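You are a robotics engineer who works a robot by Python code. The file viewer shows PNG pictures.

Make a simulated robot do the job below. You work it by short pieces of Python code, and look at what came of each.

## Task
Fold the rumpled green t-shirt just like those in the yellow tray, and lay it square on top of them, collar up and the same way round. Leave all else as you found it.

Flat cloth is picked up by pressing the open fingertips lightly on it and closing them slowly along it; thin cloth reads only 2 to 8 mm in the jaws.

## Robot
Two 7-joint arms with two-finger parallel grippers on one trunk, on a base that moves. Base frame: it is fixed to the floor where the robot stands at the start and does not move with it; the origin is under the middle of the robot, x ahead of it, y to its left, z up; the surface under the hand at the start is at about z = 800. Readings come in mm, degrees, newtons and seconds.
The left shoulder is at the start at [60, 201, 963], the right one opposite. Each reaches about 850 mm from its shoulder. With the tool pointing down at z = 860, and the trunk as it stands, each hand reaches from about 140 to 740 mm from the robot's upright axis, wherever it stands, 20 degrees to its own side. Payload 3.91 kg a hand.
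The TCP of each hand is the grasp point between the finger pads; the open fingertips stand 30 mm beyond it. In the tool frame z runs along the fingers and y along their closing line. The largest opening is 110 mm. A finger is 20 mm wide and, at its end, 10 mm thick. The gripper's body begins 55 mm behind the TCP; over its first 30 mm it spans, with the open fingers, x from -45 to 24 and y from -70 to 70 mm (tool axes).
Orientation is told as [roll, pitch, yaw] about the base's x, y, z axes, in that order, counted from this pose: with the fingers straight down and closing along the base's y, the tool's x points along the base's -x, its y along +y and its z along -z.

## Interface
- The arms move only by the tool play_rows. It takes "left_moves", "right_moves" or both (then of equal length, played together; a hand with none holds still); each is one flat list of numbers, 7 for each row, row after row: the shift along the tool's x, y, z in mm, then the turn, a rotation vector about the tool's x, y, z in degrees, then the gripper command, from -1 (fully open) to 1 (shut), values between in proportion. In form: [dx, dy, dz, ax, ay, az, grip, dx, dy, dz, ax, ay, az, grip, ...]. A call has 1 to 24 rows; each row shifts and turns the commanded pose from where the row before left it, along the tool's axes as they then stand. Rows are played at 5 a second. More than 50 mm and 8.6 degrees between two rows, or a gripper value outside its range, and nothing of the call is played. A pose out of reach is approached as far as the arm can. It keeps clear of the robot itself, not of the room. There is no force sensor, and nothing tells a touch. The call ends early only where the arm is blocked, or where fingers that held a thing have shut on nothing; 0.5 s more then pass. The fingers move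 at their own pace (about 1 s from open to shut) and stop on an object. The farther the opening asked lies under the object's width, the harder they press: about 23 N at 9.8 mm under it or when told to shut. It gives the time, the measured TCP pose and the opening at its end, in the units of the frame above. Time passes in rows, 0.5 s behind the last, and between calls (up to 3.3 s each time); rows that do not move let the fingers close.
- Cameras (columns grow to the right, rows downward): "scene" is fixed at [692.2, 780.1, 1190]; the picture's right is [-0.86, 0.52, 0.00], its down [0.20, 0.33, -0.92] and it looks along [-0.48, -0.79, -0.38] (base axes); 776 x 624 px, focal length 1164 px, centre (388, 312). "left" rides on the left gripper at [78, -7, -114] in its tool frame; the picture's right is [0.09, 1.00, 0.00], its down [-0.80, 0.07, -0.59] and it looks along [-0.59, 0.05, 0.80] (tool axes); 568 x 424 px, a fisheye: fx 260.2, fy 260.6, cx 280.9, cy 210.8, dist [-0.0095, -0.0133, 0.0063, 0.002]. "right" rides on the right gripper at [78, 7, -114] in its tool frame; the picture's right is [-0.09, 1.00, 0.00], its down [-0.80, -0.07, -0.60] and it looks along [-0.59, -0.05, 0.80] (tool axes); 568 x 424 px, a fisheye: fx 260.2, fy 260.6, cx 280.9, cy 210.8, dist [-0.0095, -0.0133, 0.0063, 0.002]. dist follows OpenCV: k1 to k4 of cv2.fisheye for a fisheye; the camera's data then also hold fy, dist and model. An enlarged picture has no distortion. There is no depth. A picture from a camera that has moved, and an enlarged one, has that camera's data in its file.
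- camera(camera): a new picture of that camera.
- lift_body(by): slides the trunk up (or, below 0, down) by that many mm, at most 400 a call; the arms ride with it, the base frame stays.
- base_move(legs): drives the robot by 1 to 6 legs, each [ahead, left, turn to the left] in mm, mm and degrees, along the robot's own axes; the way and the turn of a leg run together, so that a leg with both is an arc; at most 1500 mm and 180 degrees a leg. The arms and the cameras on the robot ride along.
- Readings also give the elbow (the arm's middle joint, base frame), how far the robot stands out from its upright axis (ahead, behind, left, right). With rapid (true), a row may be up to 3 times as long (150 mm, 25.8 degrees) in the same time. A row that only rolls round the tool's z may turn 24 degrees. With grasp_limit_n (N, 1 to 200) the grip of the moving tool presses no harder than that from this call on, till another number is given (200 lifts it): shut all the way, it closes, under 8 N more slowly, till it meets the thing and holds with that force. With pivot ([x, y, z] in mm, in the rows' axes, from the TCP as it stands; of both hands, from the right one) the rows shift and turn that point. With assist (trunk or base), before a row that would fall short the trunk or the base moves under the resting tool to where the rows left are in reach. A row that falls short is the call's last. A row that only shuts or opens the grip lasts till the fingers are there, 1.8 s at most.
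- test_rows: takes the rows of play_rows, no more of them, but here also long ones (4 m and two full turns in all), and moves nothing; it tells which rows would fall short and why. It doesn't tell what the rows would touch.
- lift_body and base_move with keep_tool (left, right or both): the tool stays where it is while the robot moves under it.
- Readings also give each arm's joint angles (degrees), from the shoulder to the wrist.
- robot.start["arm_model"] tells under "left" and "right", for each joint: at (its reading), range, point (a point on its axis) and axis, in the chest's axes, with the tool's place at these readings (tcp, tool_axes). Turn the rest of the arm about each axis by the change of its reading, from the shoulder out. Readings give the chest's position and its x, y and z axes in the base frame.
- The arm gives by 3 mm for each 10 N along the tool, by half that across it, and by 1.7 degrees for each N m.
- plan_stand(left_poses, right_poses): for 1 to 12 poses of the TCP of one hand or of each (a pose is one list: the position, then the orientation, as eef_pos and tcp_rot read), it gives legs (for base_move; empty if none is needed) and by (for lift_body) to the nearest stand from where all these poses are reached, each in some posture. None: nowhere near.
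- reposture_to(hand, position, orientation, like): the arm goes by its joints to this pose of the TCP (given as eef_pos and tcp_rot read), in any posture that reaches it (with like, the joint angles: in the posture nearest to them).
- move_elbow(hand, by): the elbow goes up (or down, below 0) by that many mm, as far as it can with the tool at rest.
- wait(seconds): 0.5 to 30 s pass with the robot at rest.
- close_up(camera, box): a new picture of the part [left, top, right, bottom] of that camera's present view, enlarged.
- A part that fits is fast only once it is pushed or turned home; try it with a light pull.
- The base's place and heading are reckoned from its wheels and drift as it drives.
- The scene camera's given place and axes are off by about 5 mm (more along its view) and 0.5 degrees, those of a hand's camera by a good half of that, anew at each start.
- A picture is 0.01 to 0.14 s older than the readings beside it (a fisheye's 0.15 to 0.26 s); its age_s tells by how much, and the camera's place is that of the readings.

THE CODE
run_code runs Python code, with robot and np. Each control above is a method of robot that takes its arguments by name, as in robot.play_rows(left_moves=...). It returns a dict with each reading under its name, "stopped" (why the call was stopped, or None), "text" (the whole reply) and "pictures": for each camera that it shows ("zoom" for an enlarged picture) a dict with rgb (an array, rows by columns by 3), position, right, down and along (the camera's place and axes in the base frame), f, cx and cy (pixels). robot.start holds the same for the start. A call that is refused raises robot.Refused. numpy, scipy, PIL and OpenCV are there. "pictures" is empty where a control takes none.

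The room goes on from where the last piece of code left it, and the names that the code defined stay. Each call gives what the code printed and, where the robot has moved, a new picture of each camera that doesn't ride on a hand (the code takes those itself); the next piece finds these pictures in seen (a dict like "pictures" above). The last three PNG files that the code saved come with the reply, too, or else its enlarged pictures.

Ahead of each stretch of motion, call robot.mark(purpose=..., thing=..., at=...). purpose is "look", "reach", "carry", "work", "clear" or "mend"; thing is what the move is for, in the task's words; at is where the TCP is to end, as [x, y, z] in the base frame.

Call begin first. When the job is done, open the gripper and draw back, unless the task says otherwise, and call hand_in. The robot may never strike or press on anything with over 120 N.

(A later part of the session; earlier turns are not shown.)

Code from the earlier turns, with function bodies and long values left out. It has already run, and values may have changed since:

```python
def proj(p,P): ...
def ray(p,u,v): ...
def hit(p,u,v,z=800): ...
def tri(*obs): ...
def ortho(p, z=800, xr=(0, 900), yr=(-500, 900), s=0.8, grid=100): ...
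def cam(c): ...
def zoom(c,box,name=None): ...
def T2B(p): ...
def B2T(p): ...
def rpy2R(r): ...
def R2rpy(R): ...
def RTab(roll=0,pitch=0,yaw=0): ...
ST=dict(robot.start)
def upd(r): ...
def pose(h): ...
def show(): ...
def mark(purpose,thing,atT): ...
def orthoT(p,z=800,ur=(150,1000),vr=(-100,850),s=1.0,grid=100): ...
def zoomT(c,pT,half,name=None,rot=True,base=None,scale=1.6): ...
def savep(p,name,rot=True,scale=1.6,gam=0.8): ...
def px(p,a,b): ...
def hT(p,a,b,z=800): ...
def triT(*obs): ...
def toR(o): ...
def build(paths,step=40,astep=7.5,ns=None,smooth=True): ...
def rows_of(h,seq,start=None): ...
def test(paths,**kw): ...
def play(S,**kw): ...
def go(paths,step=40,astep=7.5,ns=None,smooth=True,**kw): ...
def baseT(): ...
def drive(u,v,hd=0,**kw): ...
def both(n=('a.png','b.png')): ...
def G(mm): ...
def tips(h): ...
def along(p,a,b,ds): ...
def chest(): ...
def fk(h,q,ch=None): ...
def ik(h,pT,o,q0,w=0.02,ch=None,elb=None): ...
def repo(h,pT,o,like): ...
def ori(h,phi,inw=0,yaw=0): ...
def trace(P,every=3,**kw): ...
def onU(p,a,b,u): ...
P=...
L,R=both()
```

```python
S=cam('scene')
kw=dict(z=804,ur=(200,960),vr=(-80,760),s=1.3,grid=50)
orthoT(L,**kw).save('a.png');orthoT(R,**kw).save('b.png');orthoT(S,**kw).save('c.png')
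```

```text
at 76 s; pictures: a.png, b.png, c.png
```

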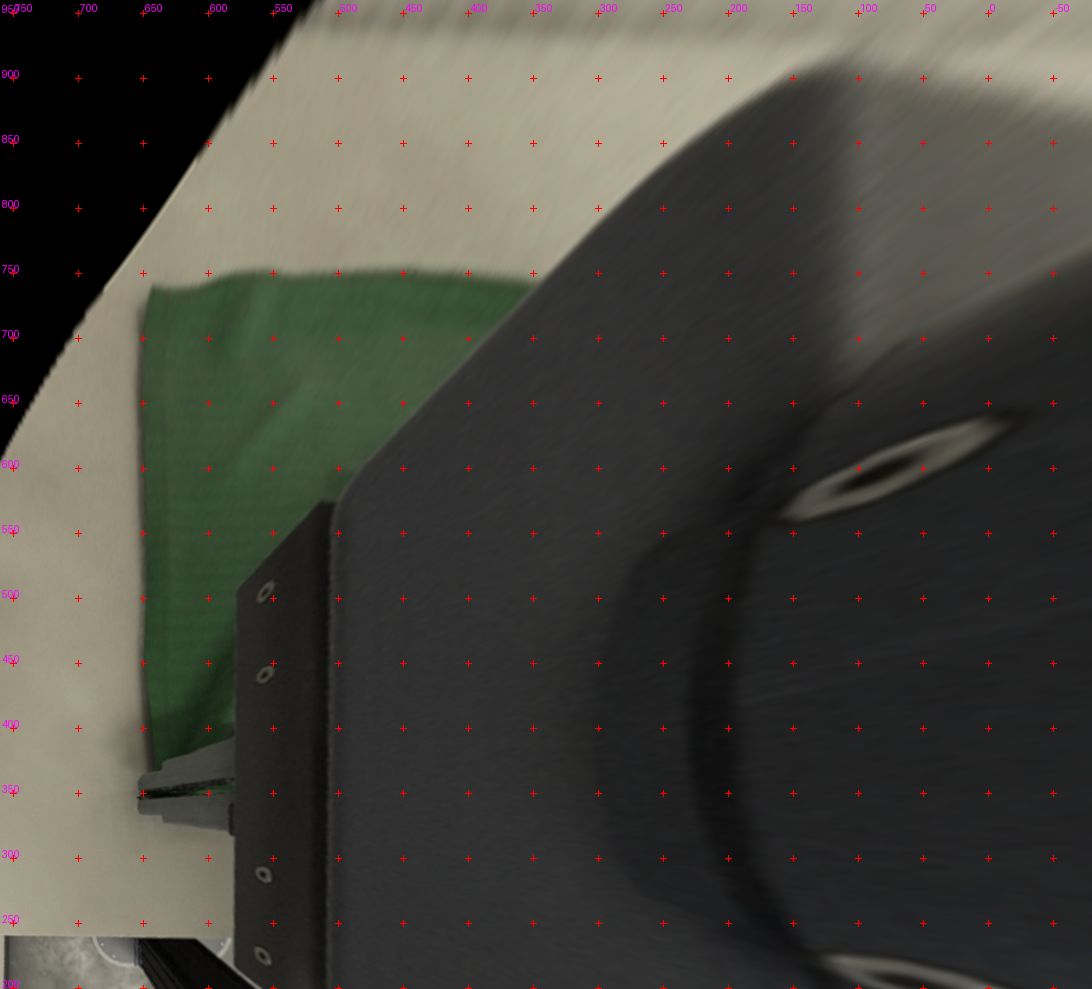

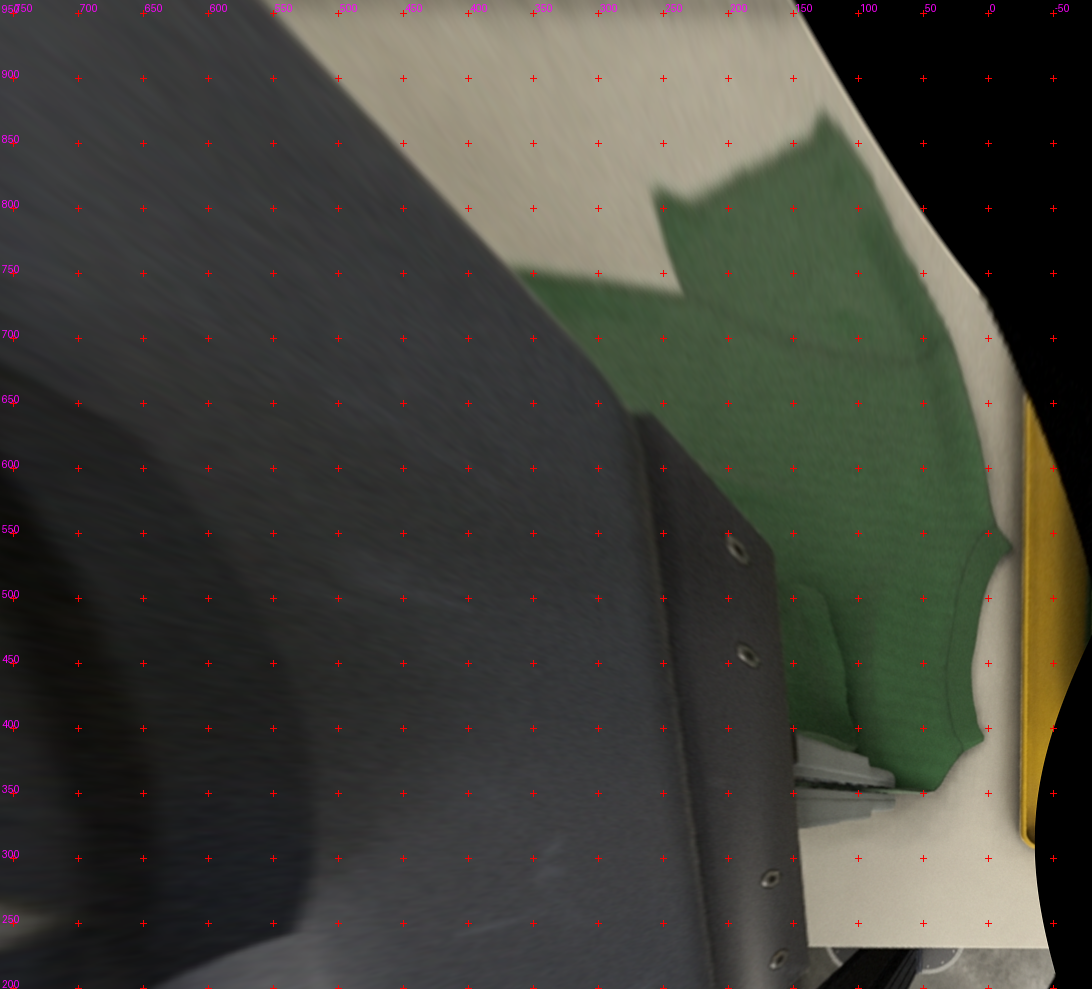

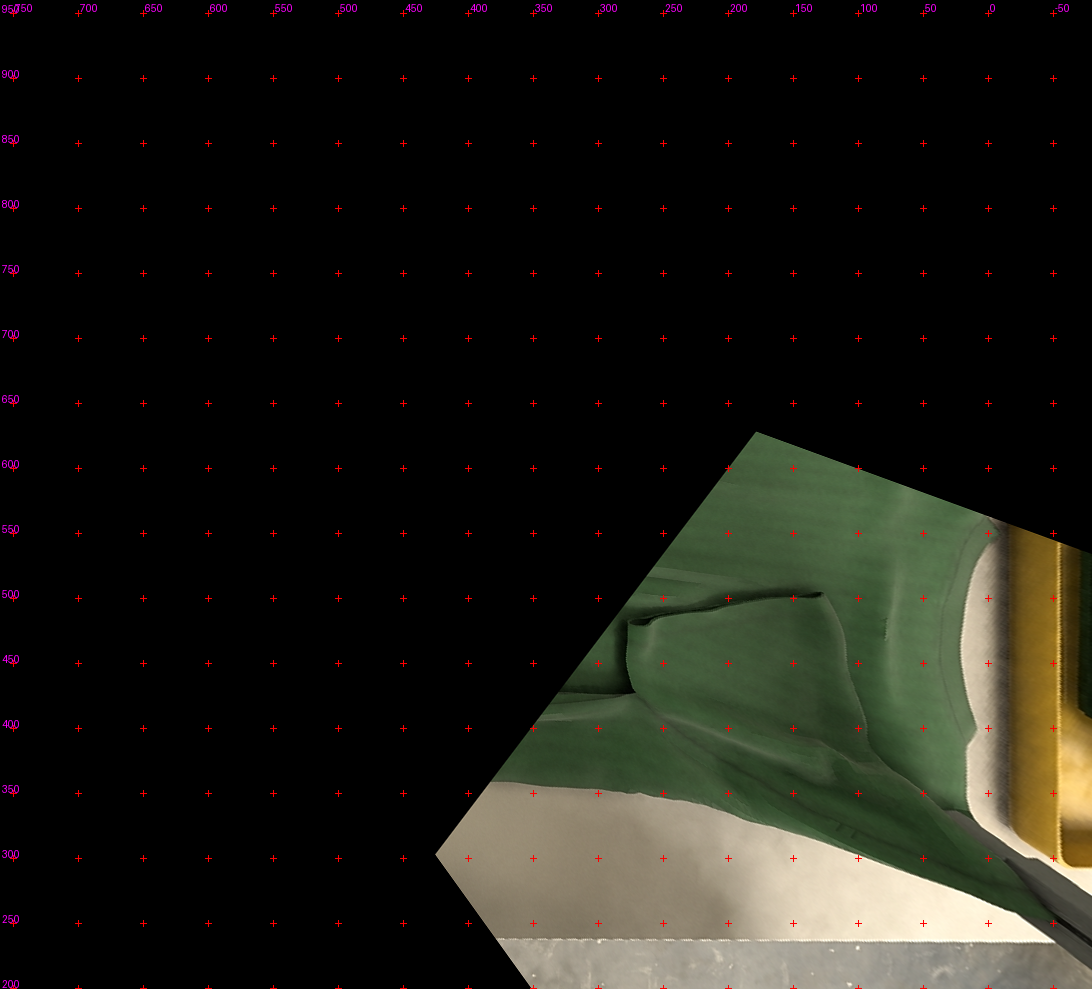

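```python
z3=zoom('scene',[130,280,560,624]); savep(z3,'a.png',False,1.4,0.6)
z1=zoom('right',[60,50,300,230]); savep(z1,'b.png',True,1.8,0.7)
z2=zoom('left',[280,130,500,260]); savep(z2,'c.png',True,1.8,0.7)
```

```text
at 76 s; pictures: a.png, b.png, c.png
```

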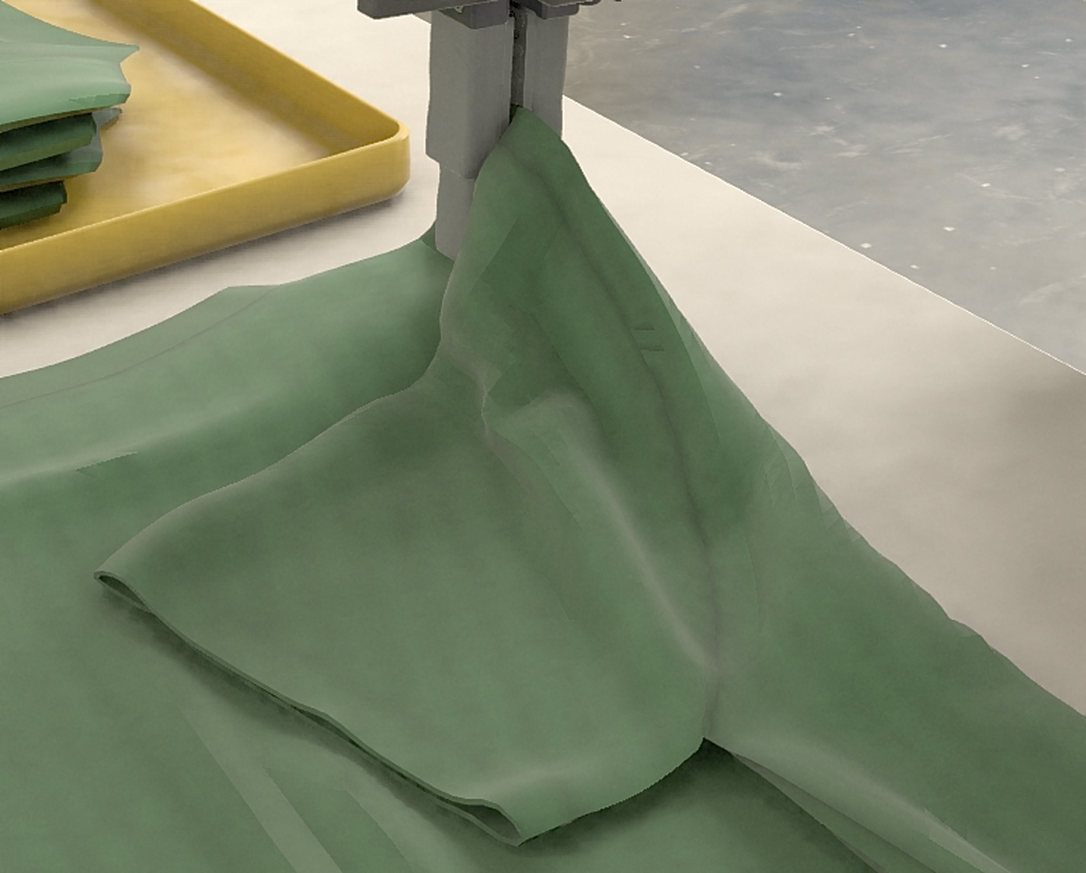

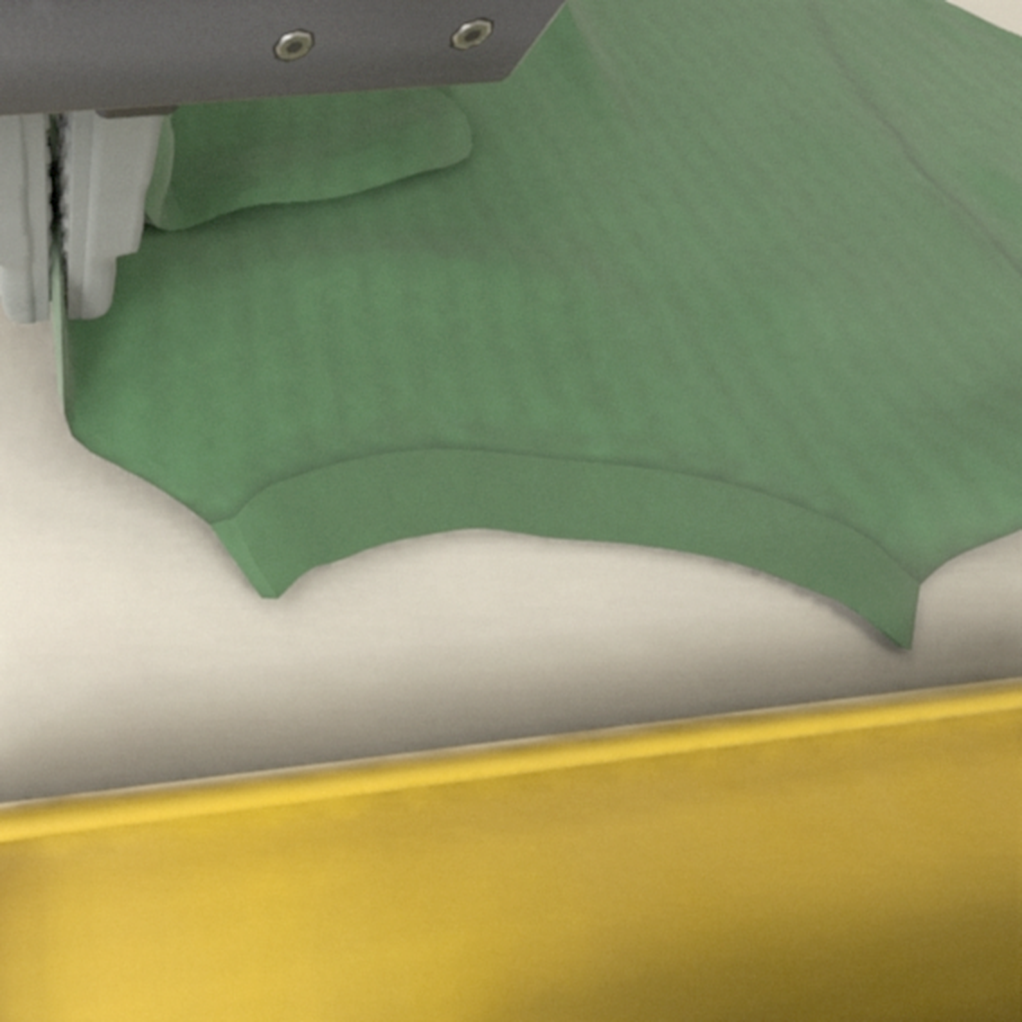

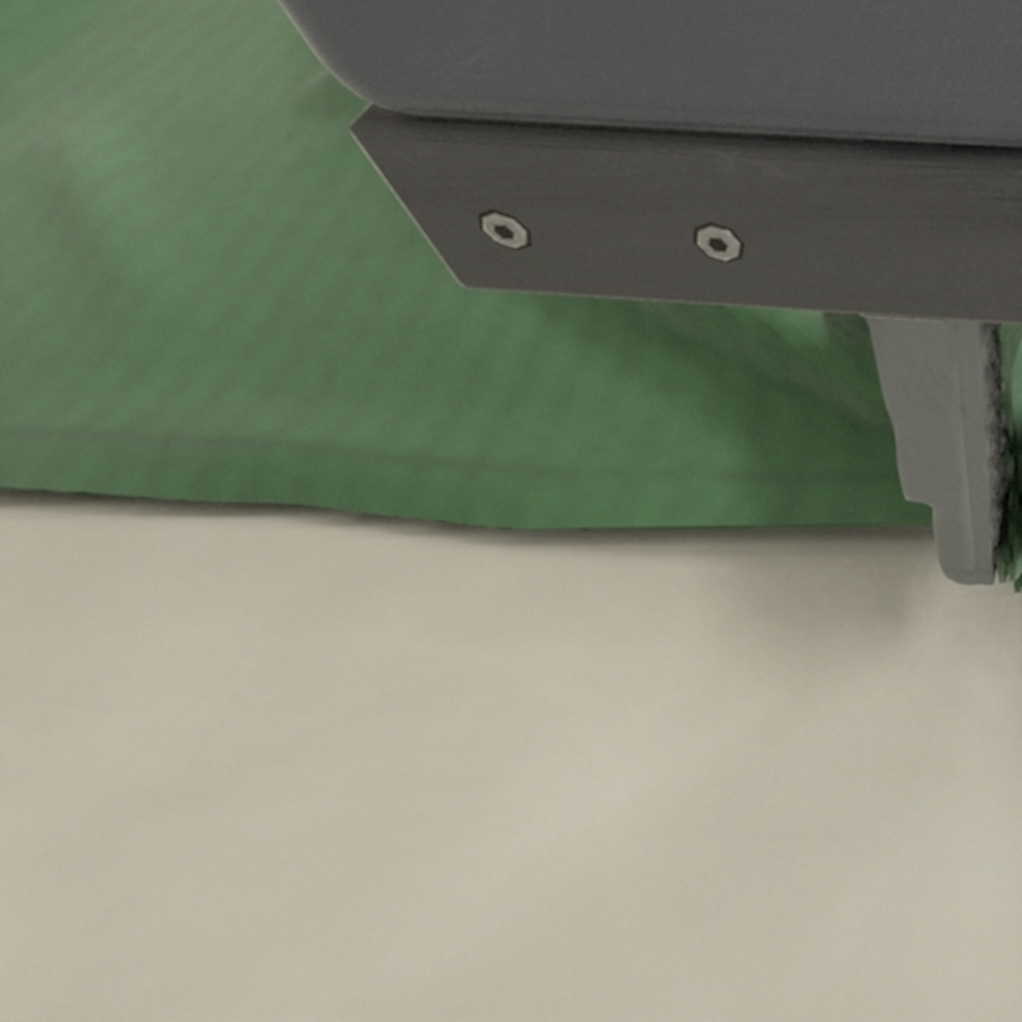

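```python
print('collar near',triT((z3,228,287),(z1,270,598)),'base',triT((z3,276,286),(z1,213,525)),'bend',triT((z3,422,238),(z1,72,433)))
print('collar far',hT(z1,908,648,802),hT(z1,921,582,803))
print('shoulder',onU(z3,505,150,347),onU(z3,515,108,346))
print('armpit',hT(z3,705,738,812),hT(z3,705,738,820),'cuff',hT(z3,97,576,810),hT(z3,520,843,810))
print('edge',[hT(z3,a,b,z) for a,b in[(1085,712),(850,520)] for z in(820,835)])
print('far sh',hT(R,1110,512,803),'far armpit',hT(R,1002,303,803),'far cuff',hT(R,1122,408,803),hT(R,1027,298,803))
print('hem',hT(L,24,426,803),hT(z2,930,523,805),hT(z2,0,488,803))
```

```text
collar near (array([395. ,   3.1, 799.8]), array([1.3, 1.3])) base (array([385.4,  17.7, 803. ]), array([2.6, 2.6])) bend (array([350.2,  38.2, 816.7]), array([0., 0.]))
collar far [542.4 -18.8 802. ] [557.2  -6.7 803. ]
shoulder [347.  78. 858.] [346.  82. 872.]
armpit [434.5 280.6 812. ] [441.6 289.5 820. ] cuff [508.3 137.7 810. ] [486.4 284.3 810. ]
edge [array([369.9, 331.8, 820. ]), array([386.2, 346.9, 835. ]), array([358.1, 240. , 820. ]), array([374.8, 258.8, 835. ])]
far sh [715.4  34.7 803. ] far armpit [742.6 239.  803. ] far cuff [871.5 124.  803. ] [811.8 258.4 803. ]
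hem [734.1 645.2 803. ] [368.  640.6 805. ] [588.8 648.3 803. ]
at 76 s; pictures: none, as the robot has not moved
```

```python
P={'left':[([378,656,860],ori('left',-5,-2)),([412,658,838],ori('left',-8,0))],
   'right':[([352,69,848],ori('right',-14,0)),([358,66,838],ori('right',-30,0))]}
trace(P,step=15,astep=5); r=test(P,step=15,astep=5)
if 'every row' in r['text']:
    mark('work','near side of the green t-shirt',[412,658,838])
    go(P,step=15,astep=5); show()
    L,R=both()
```

```text
left
   [370. 656. 860.] [  -4   44  -35  124    9   13 -120] 0.0 [ 344.  602. 1370.]
   [395. 657. 852.] [  -4   48  -35  117    9   20 -119] 0.0 [ 358.  597. 1356.]
   [412. 658. 838.] [  -2   51  -33  111   10   24 -118] 0.0 [ 371.  598. 1339.]
right
   [350.  70. 850.] [  1  45 -19 127 -31  17 -73] 0.0 [ 347.   44. 1362.]
   [355.  68. 843.] [  6  49 -13 116 -26  35 -78] 0.0 [ 364.   30. 1335.]
   [358.  66. 838.] [  8  53 -11 109 -23  46 -80] 0.0 [ 379.   29. 1314.]
8 rows; every row is in reach
left T [411.8 657.2 837.7] rpyT [ -8.1   0.4 -90.2] open 4.4 J [-4.0, 52.0, -35.6, 111.6, 13.7, 23.6, -121.5] elbT [ 373.  589. 1339.]
right T [357.8  65.5 838.3] rpyT [30.2 -0.3 89.9] open 2.7 J [11.6, 52.7, -6.4, 109.3, -27.6, 47.2, -76.8] elbT [ 372.   11. 1311.]
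baseT [ 44.3 332. ] 6.3 chest z 1137.3 out [470.0, 290.0, 430.0, 390.0] t 77.7 stopped None
at 78 s; pictures: scene, a.png, b.png
```

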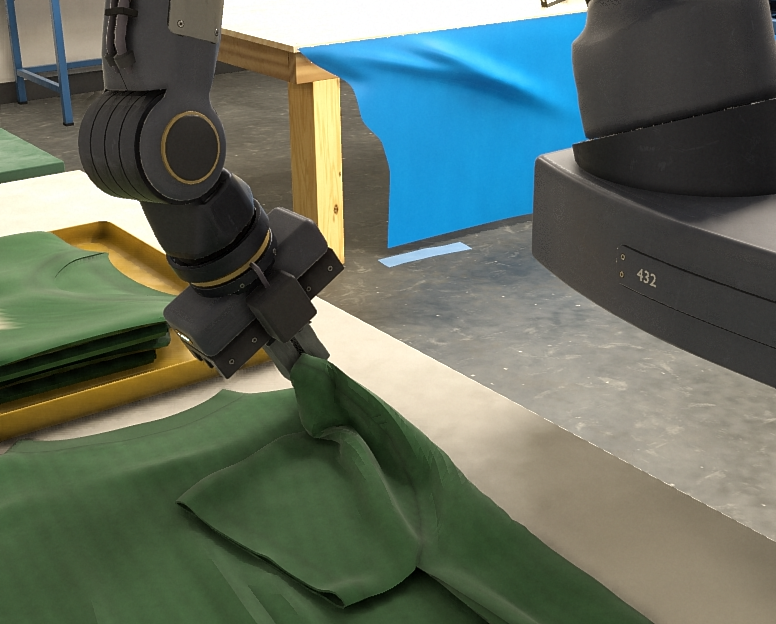

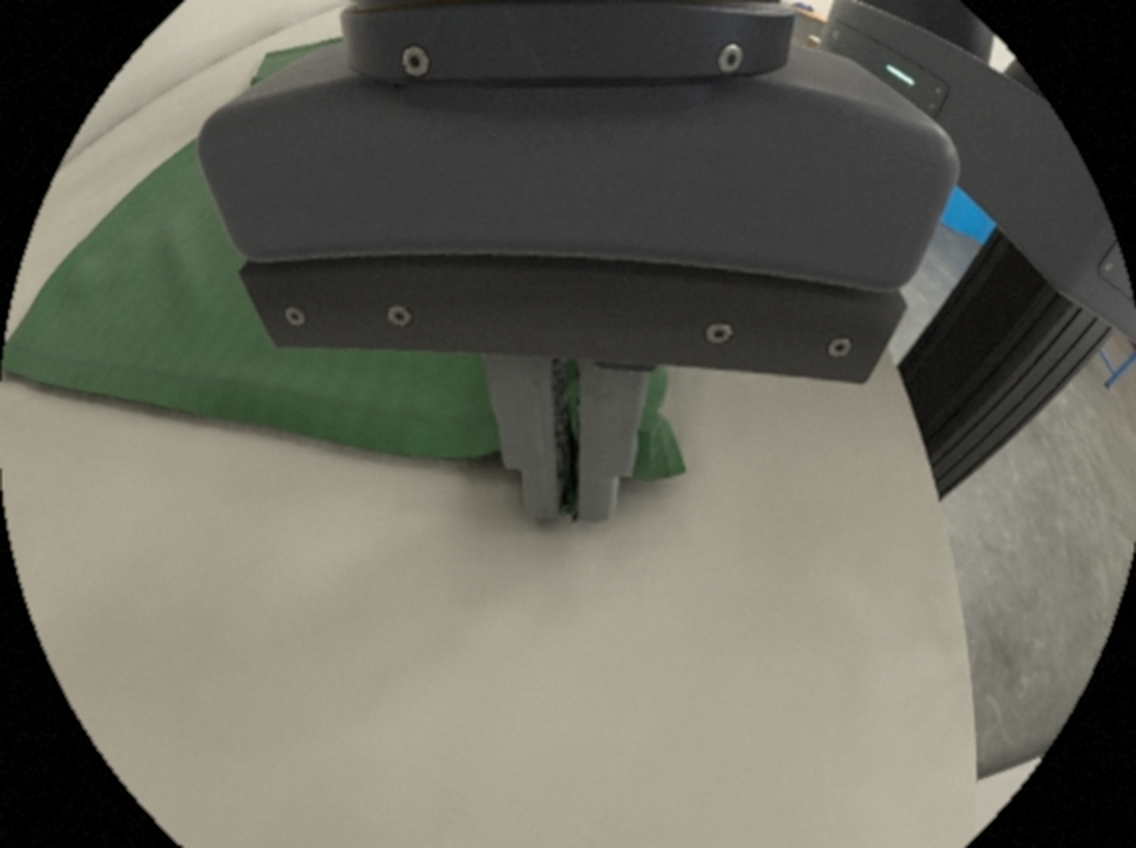

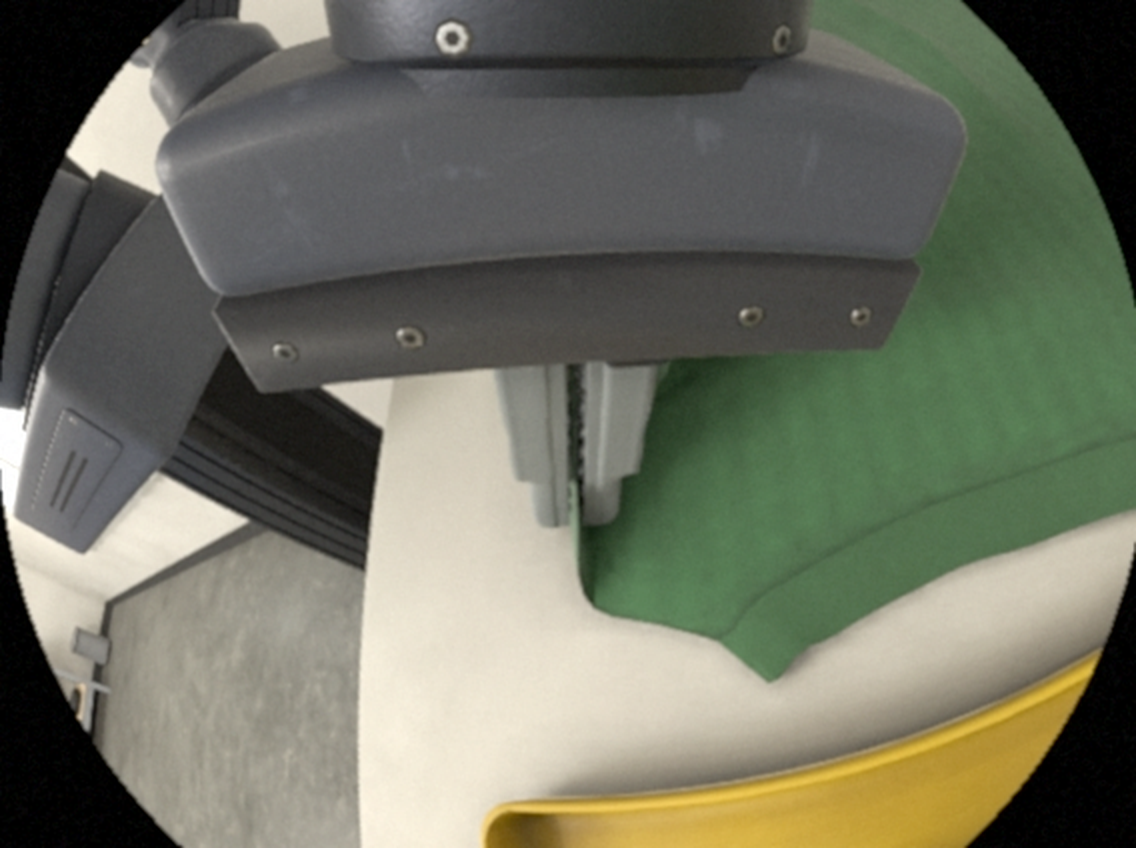

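```python
S=cam('scene')
print('hem fold',hT(L,686,472,806),hT(L,660,410,806),'far corner',hT(L,5,370,803),hT(L,470,458,803))
print('collar end fold',hT(R,592,605,805),'collar',hT(R,771,681,801))
print([hT(S,a,b,812) for a,b in[(655,620),(520,522),(440,452)]])
z2=zoom('left',[170,130,370,260]); savep(z2,'c.png',True,1.8,0.7)
```

```text
hem fold [369.1 641.2 806. ] [378.2 616.  806. ] far corner [719.4 647.4 803. ] [442.4 646.3 803. ]
collar end fold [342.7  31.2 805. ] collar [388.6  -1.9 801. ]
[array([360.1, 392. , 812. ]), array([352.2, 282. , 812. ]), array([336.5, 188.8, 812. ])]
at 78 s; pictures: c.png
```

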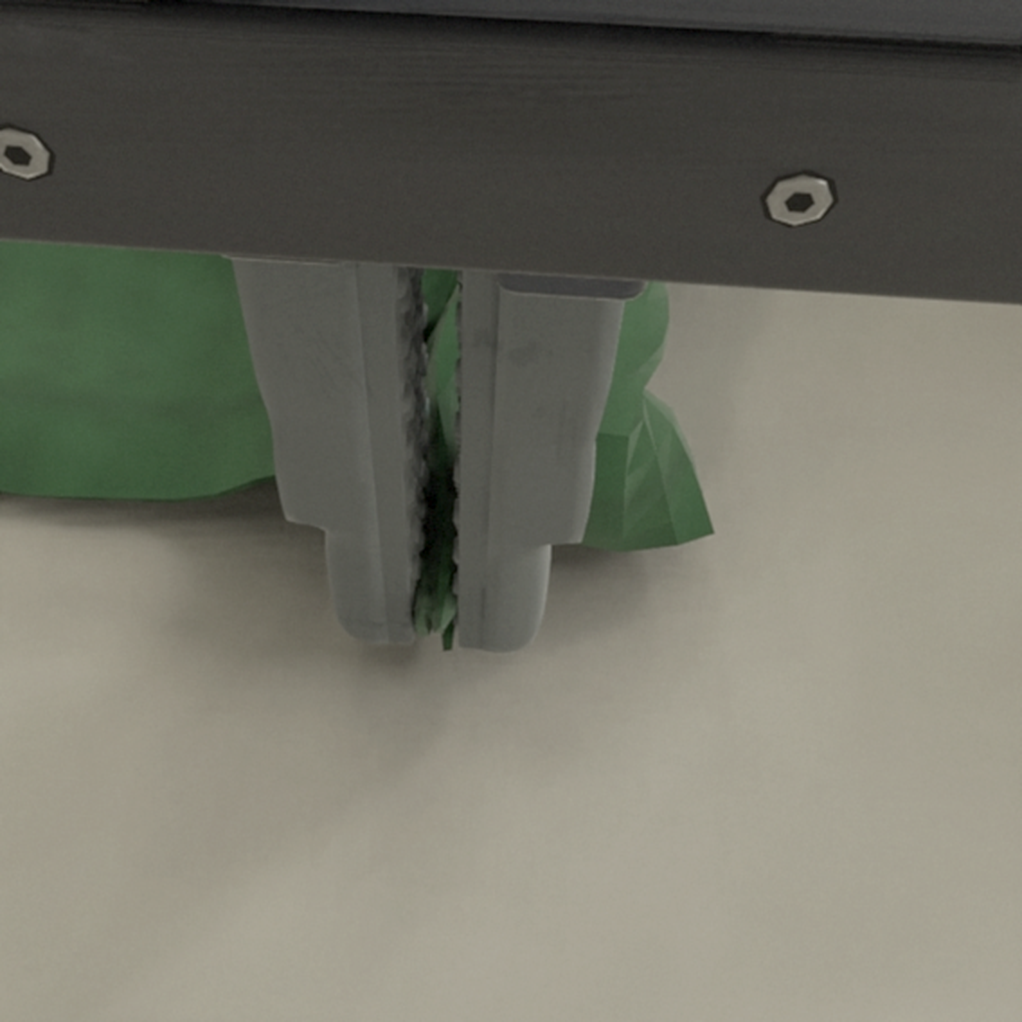

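```python
mark('clear','near side of the green t-shirt',[560,640,1080])
go({'left':[([414,658,841],None,G(44))],'right':[([361,66,843],None,G(22))]},ns=[3])
go({'left':[([425,658,890],ori('left',-5,0),G(50)),([570,640,1090],ori('left',0,0),G(110))],
    'right':[([392,66,893],ori('right',-25,0),G(26)),([570,90,1090],ori('right',0,0),G(110))]},step=[22,42]); show()
L=cam('left');R=cam('right')
kw=dict(z=805,ur=(280,920),vr=(-60,720),s=1.4,grid=50)
orthoT(L,**kw).save('a.png');orthoT(R,**kw).save('b.png')
```

```text
left T [ 569.5  641.4 1091. ] rpyT [ -0.3  -0.1 -89.7] open 110.0 J [-23.0, 37.0, -46.3, 79.7, 7.2, 67.3, -107.9] elbT [ 294.  552. 1419.]
right T [ 570.1   89.5 1090.6] rpyT [ 0.3 -0.1 90. ] open 110.0 J [0.0, 31.0, 2.6, 82.6, -22.9, 68.9, -78.7] elbT [ 283.   33. 1410.]
baseT [ 44.3 332. ] 6.3 chest z 1137.5 out [590.0, 290.0, 410.0, 370.0] t 81.3 stopped None
at 81 s; pictures: scene, a.png, b.png
```

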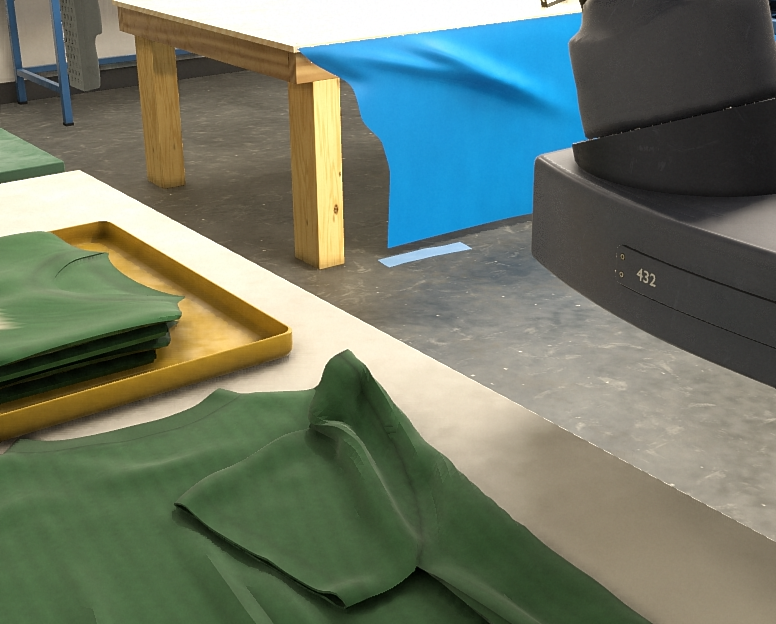

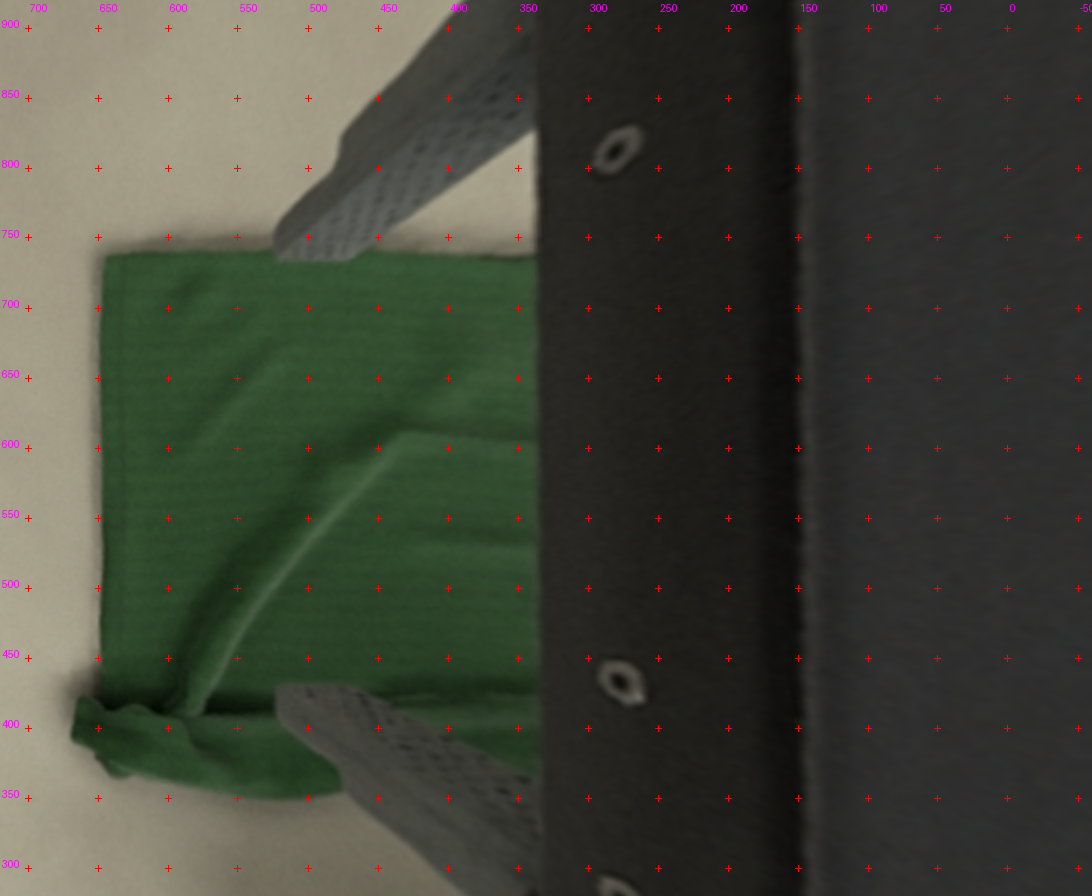

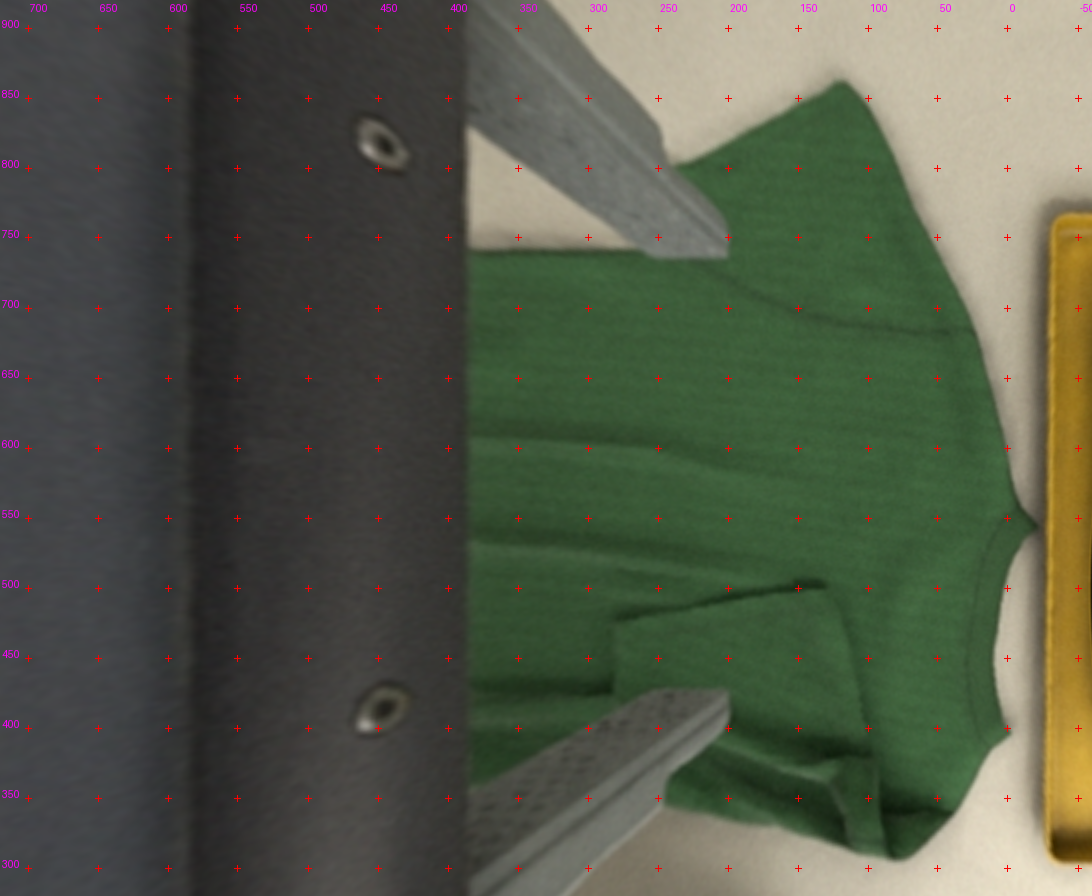

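```python
z1=zoomT('left',[420,590,805],70); savep(z1,'a.png',True,1.7,0.6)
z2=zoomT('right',[400,150,805],80); savep(z2,'b.png',True,1.7,0.6)
z3=zoom('scene',[150,320,520,618]); savep(z3,'c.png',False,1.4,0.55)
```

```text
at 81 s; pictures: a.png, b.png, c.png
```

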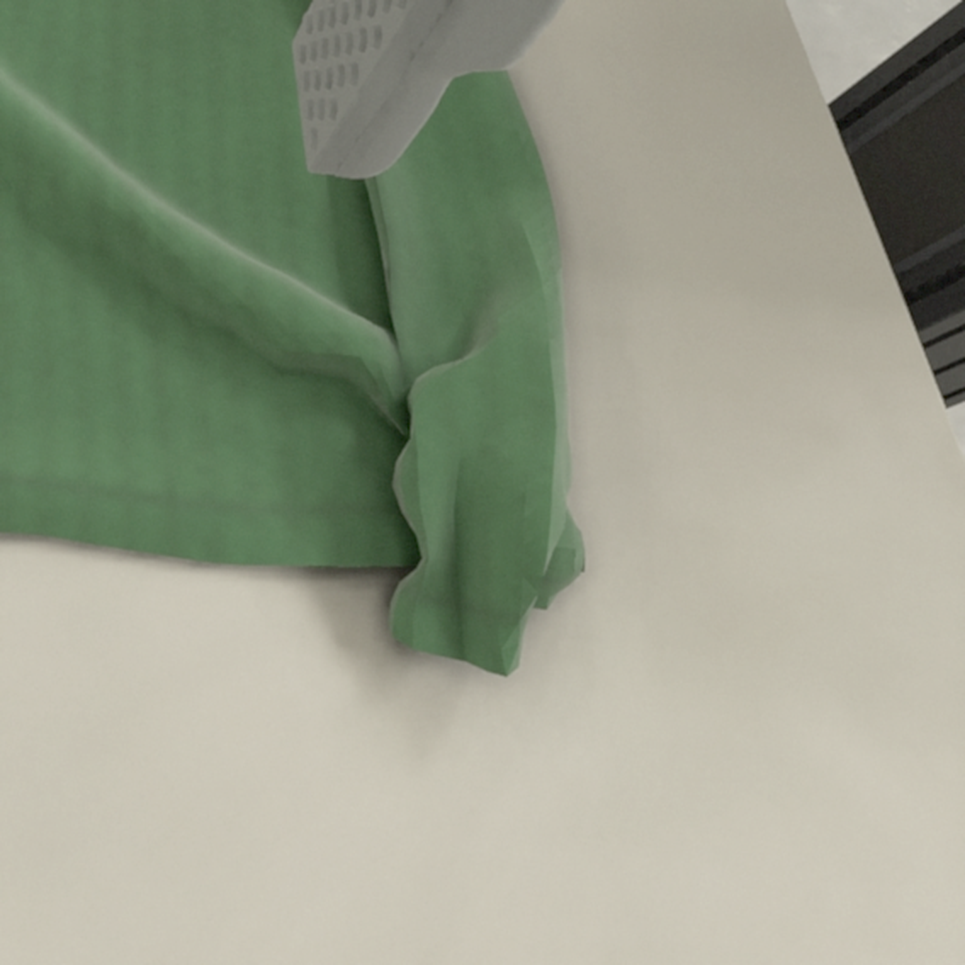

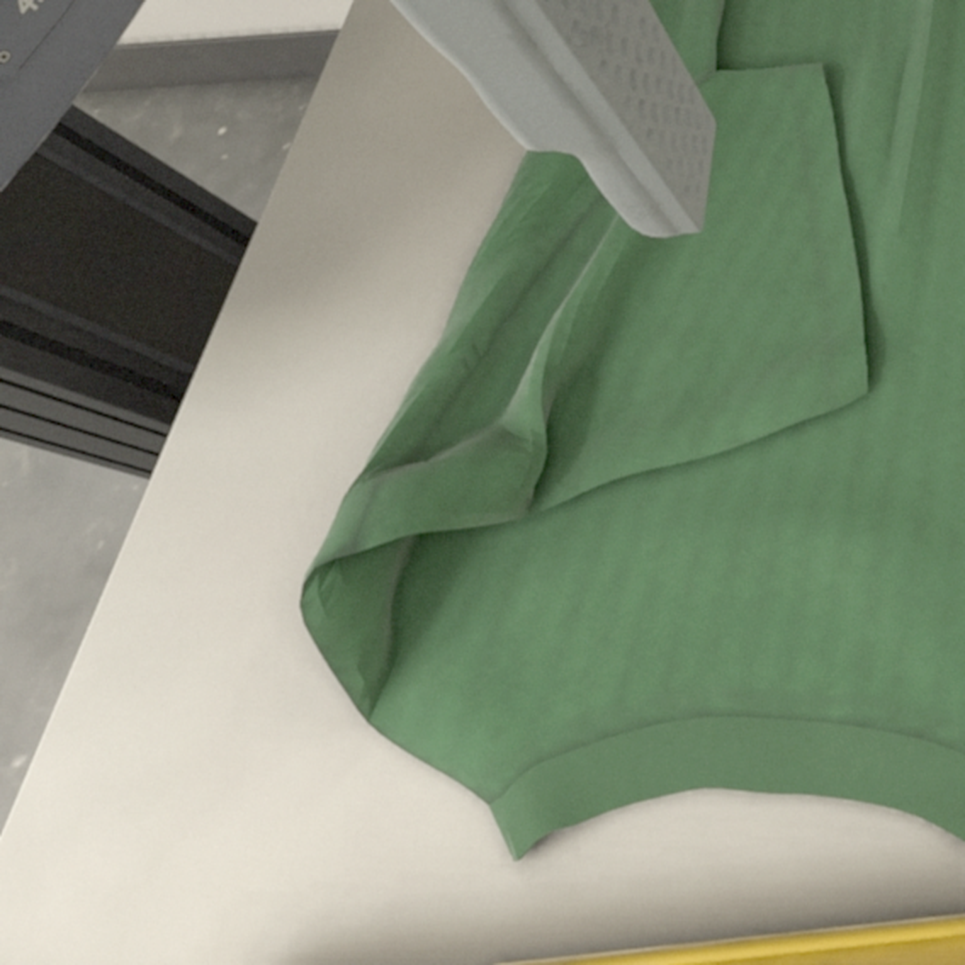

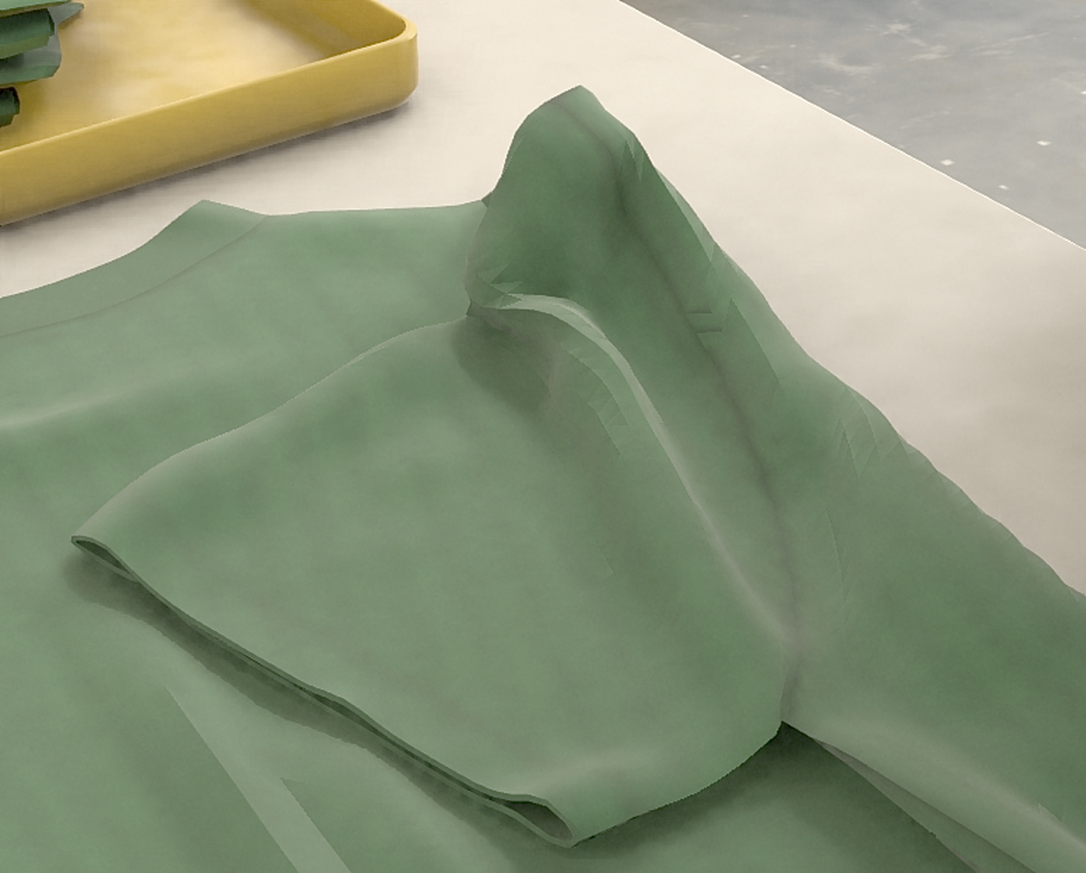

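```python
zl0=z1; zr0=z2; zs0=z3
print('peak',triT((z3,580,88),(z2,303,600)),triT((z3,515,135),(z2,318,568)),'bend',triT((z3,484,200),(z2,370,718)),'sleeve kink',triT((z3,468,316),(z2,532,513)),'cuff',triT((z3,73,540),(z2,868,392)))
mark('mend','near corners of the green t-shirt',[450,655,880])
go({'left':[([462,652,895],ori('left',-35,0),G(30))],'right':[([352,68,915],ori('right',-10,0),G(34))]},step=40); show()
z1=zoomT('left',[405,645,815],80); savep(z1,'a.png',True,1.7,0.6)
z2=zoomT('right',[345,80,830],90); savep(z2,'b.png',True,1.7,0.6)
```

```text
peak (array([327.1,  70. , 839.5]), array([0.9, 0.9])) (array([340.7,  75.4, 839.7]), array([9.4, 9.4])) bend (array([335.9,  39.3, 799.4]), array([0.5, 0.5])) sleeve kink (array([378.2,  96.3, 803.9]), array([0.1, 0.1])) cuff (array([499.3, 128.2, 803.4]), array([0.3, 0.3]))
left T [463.2 651.7 893.7] rpyT [-34.7   0.  -89.9] open 29.8 J [-8.7, 62.6, -41.4, 82.1, 7.5, 72.1, -110.8] elbT [ 403.  546. 1300.]
right T [351.9  68.  913. ] rpyT [ 9.3  0.  90. ] open 34.2 J [7.2, 30.4, -7.7, 128.6, -36.2, 30.8, -69.4] elbT [ 279.   12. 1405.]
baseT [ 44.3 332. ] 6.3 chest z 1138.0 out [590.0, 290.0, 420.0, 390.0] t 83.5 stopped None
at 83 s; pictures: scene, a.png, b.png
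```

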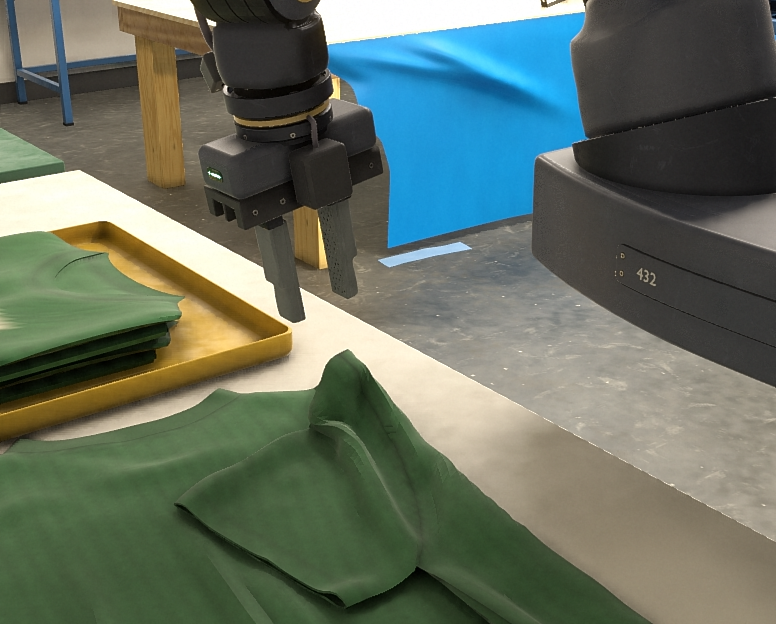

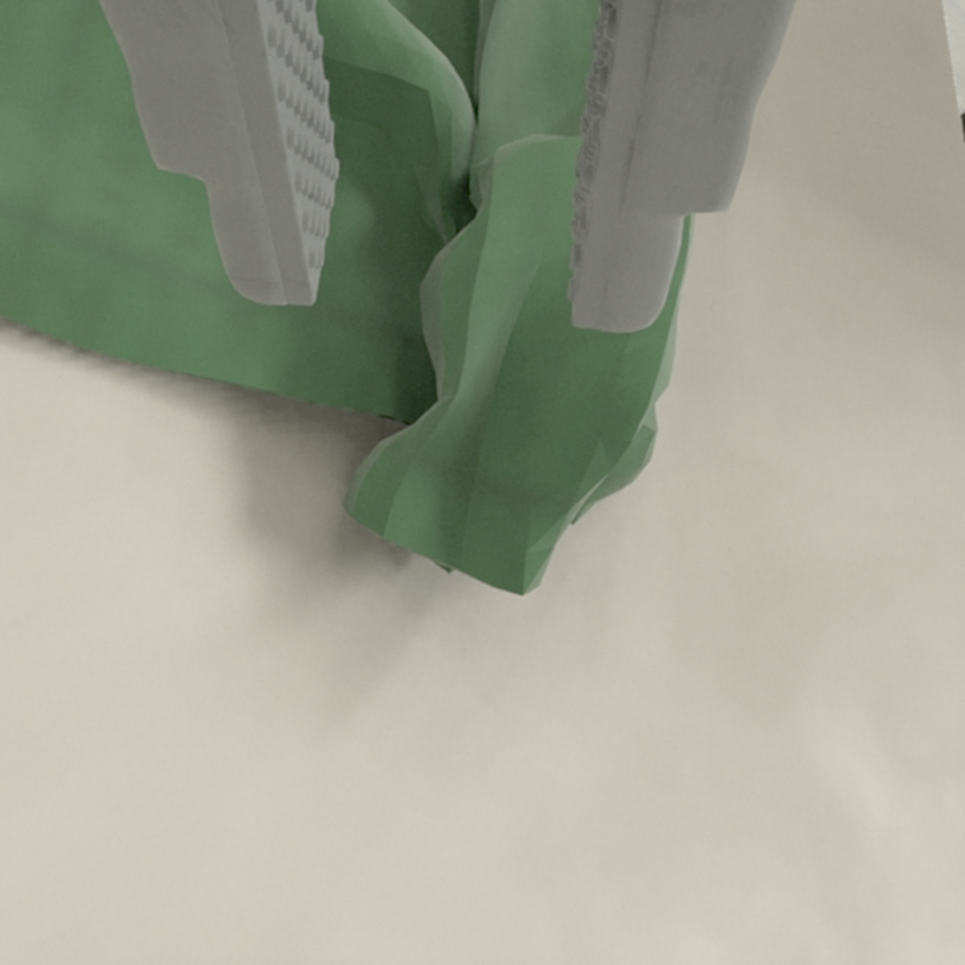

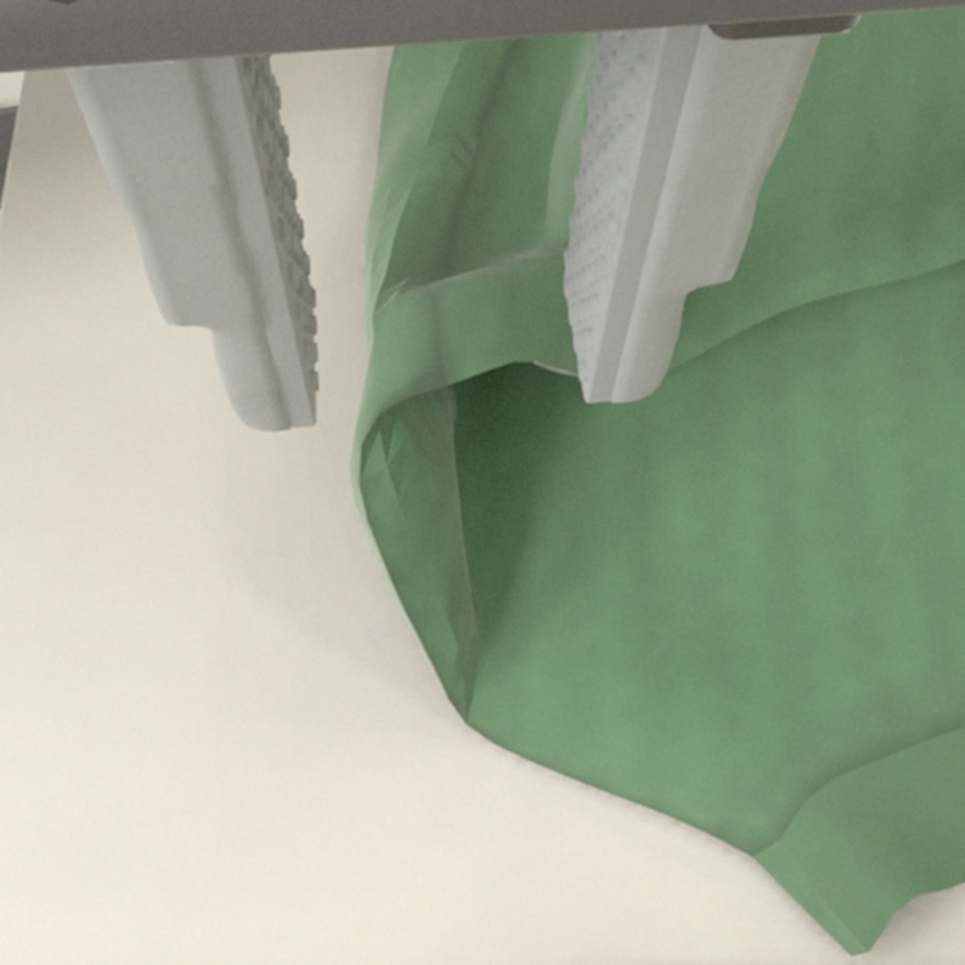

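```python
print(triT((z1,346,507),(zl0,396,641)),triT((z1,523,594),(zl0,508,675)),triT((z1,438,397),(zl0,422,560)),triT((z1,421,290),(zl0,393,482)),triT((z1,575,525),(zl0,545,608)))
print(hT(z1,448,572,802))
print(triT((z2,353,470),(zr0,303,600)),triT((z2,450,385),(zr0,345,553)),triT((z2,468,720),(zr0,370,718)),triT((z2,862,952),(zr0,518,859)))
z1b=zoomT('left',[405,662,812],32); savep(z1b,'a.png',True,1.7,0.5)
```

```text
(array([426.4, 664.8, 813.6]), array([0.7, 0.7])) (array([400.1, 672.1, 822.4]), array([0.5, 0.5])) (array([417.7, 645.9, 820.9]), array([0.6, 0.6])) (array([419.4, 624.5, 813.5]), array([1.3, 1.3])) (array([379.9, 653. , 808. ]), array([1., 1.]))
[400.1 665.4 802. ]
(array([324.5,  71.7, 835.4]), array([1.5, 1.5])) (array([343.1,  80. , 848.7]), array([0.5, 0.5])) (array([334.4,  39.4, 795.4]), array([0.2, 0.2])) (array([393. ,  -1.9, 797.6]), array([0.2, 0.2]))
at 83 s; pictures: a.png
```

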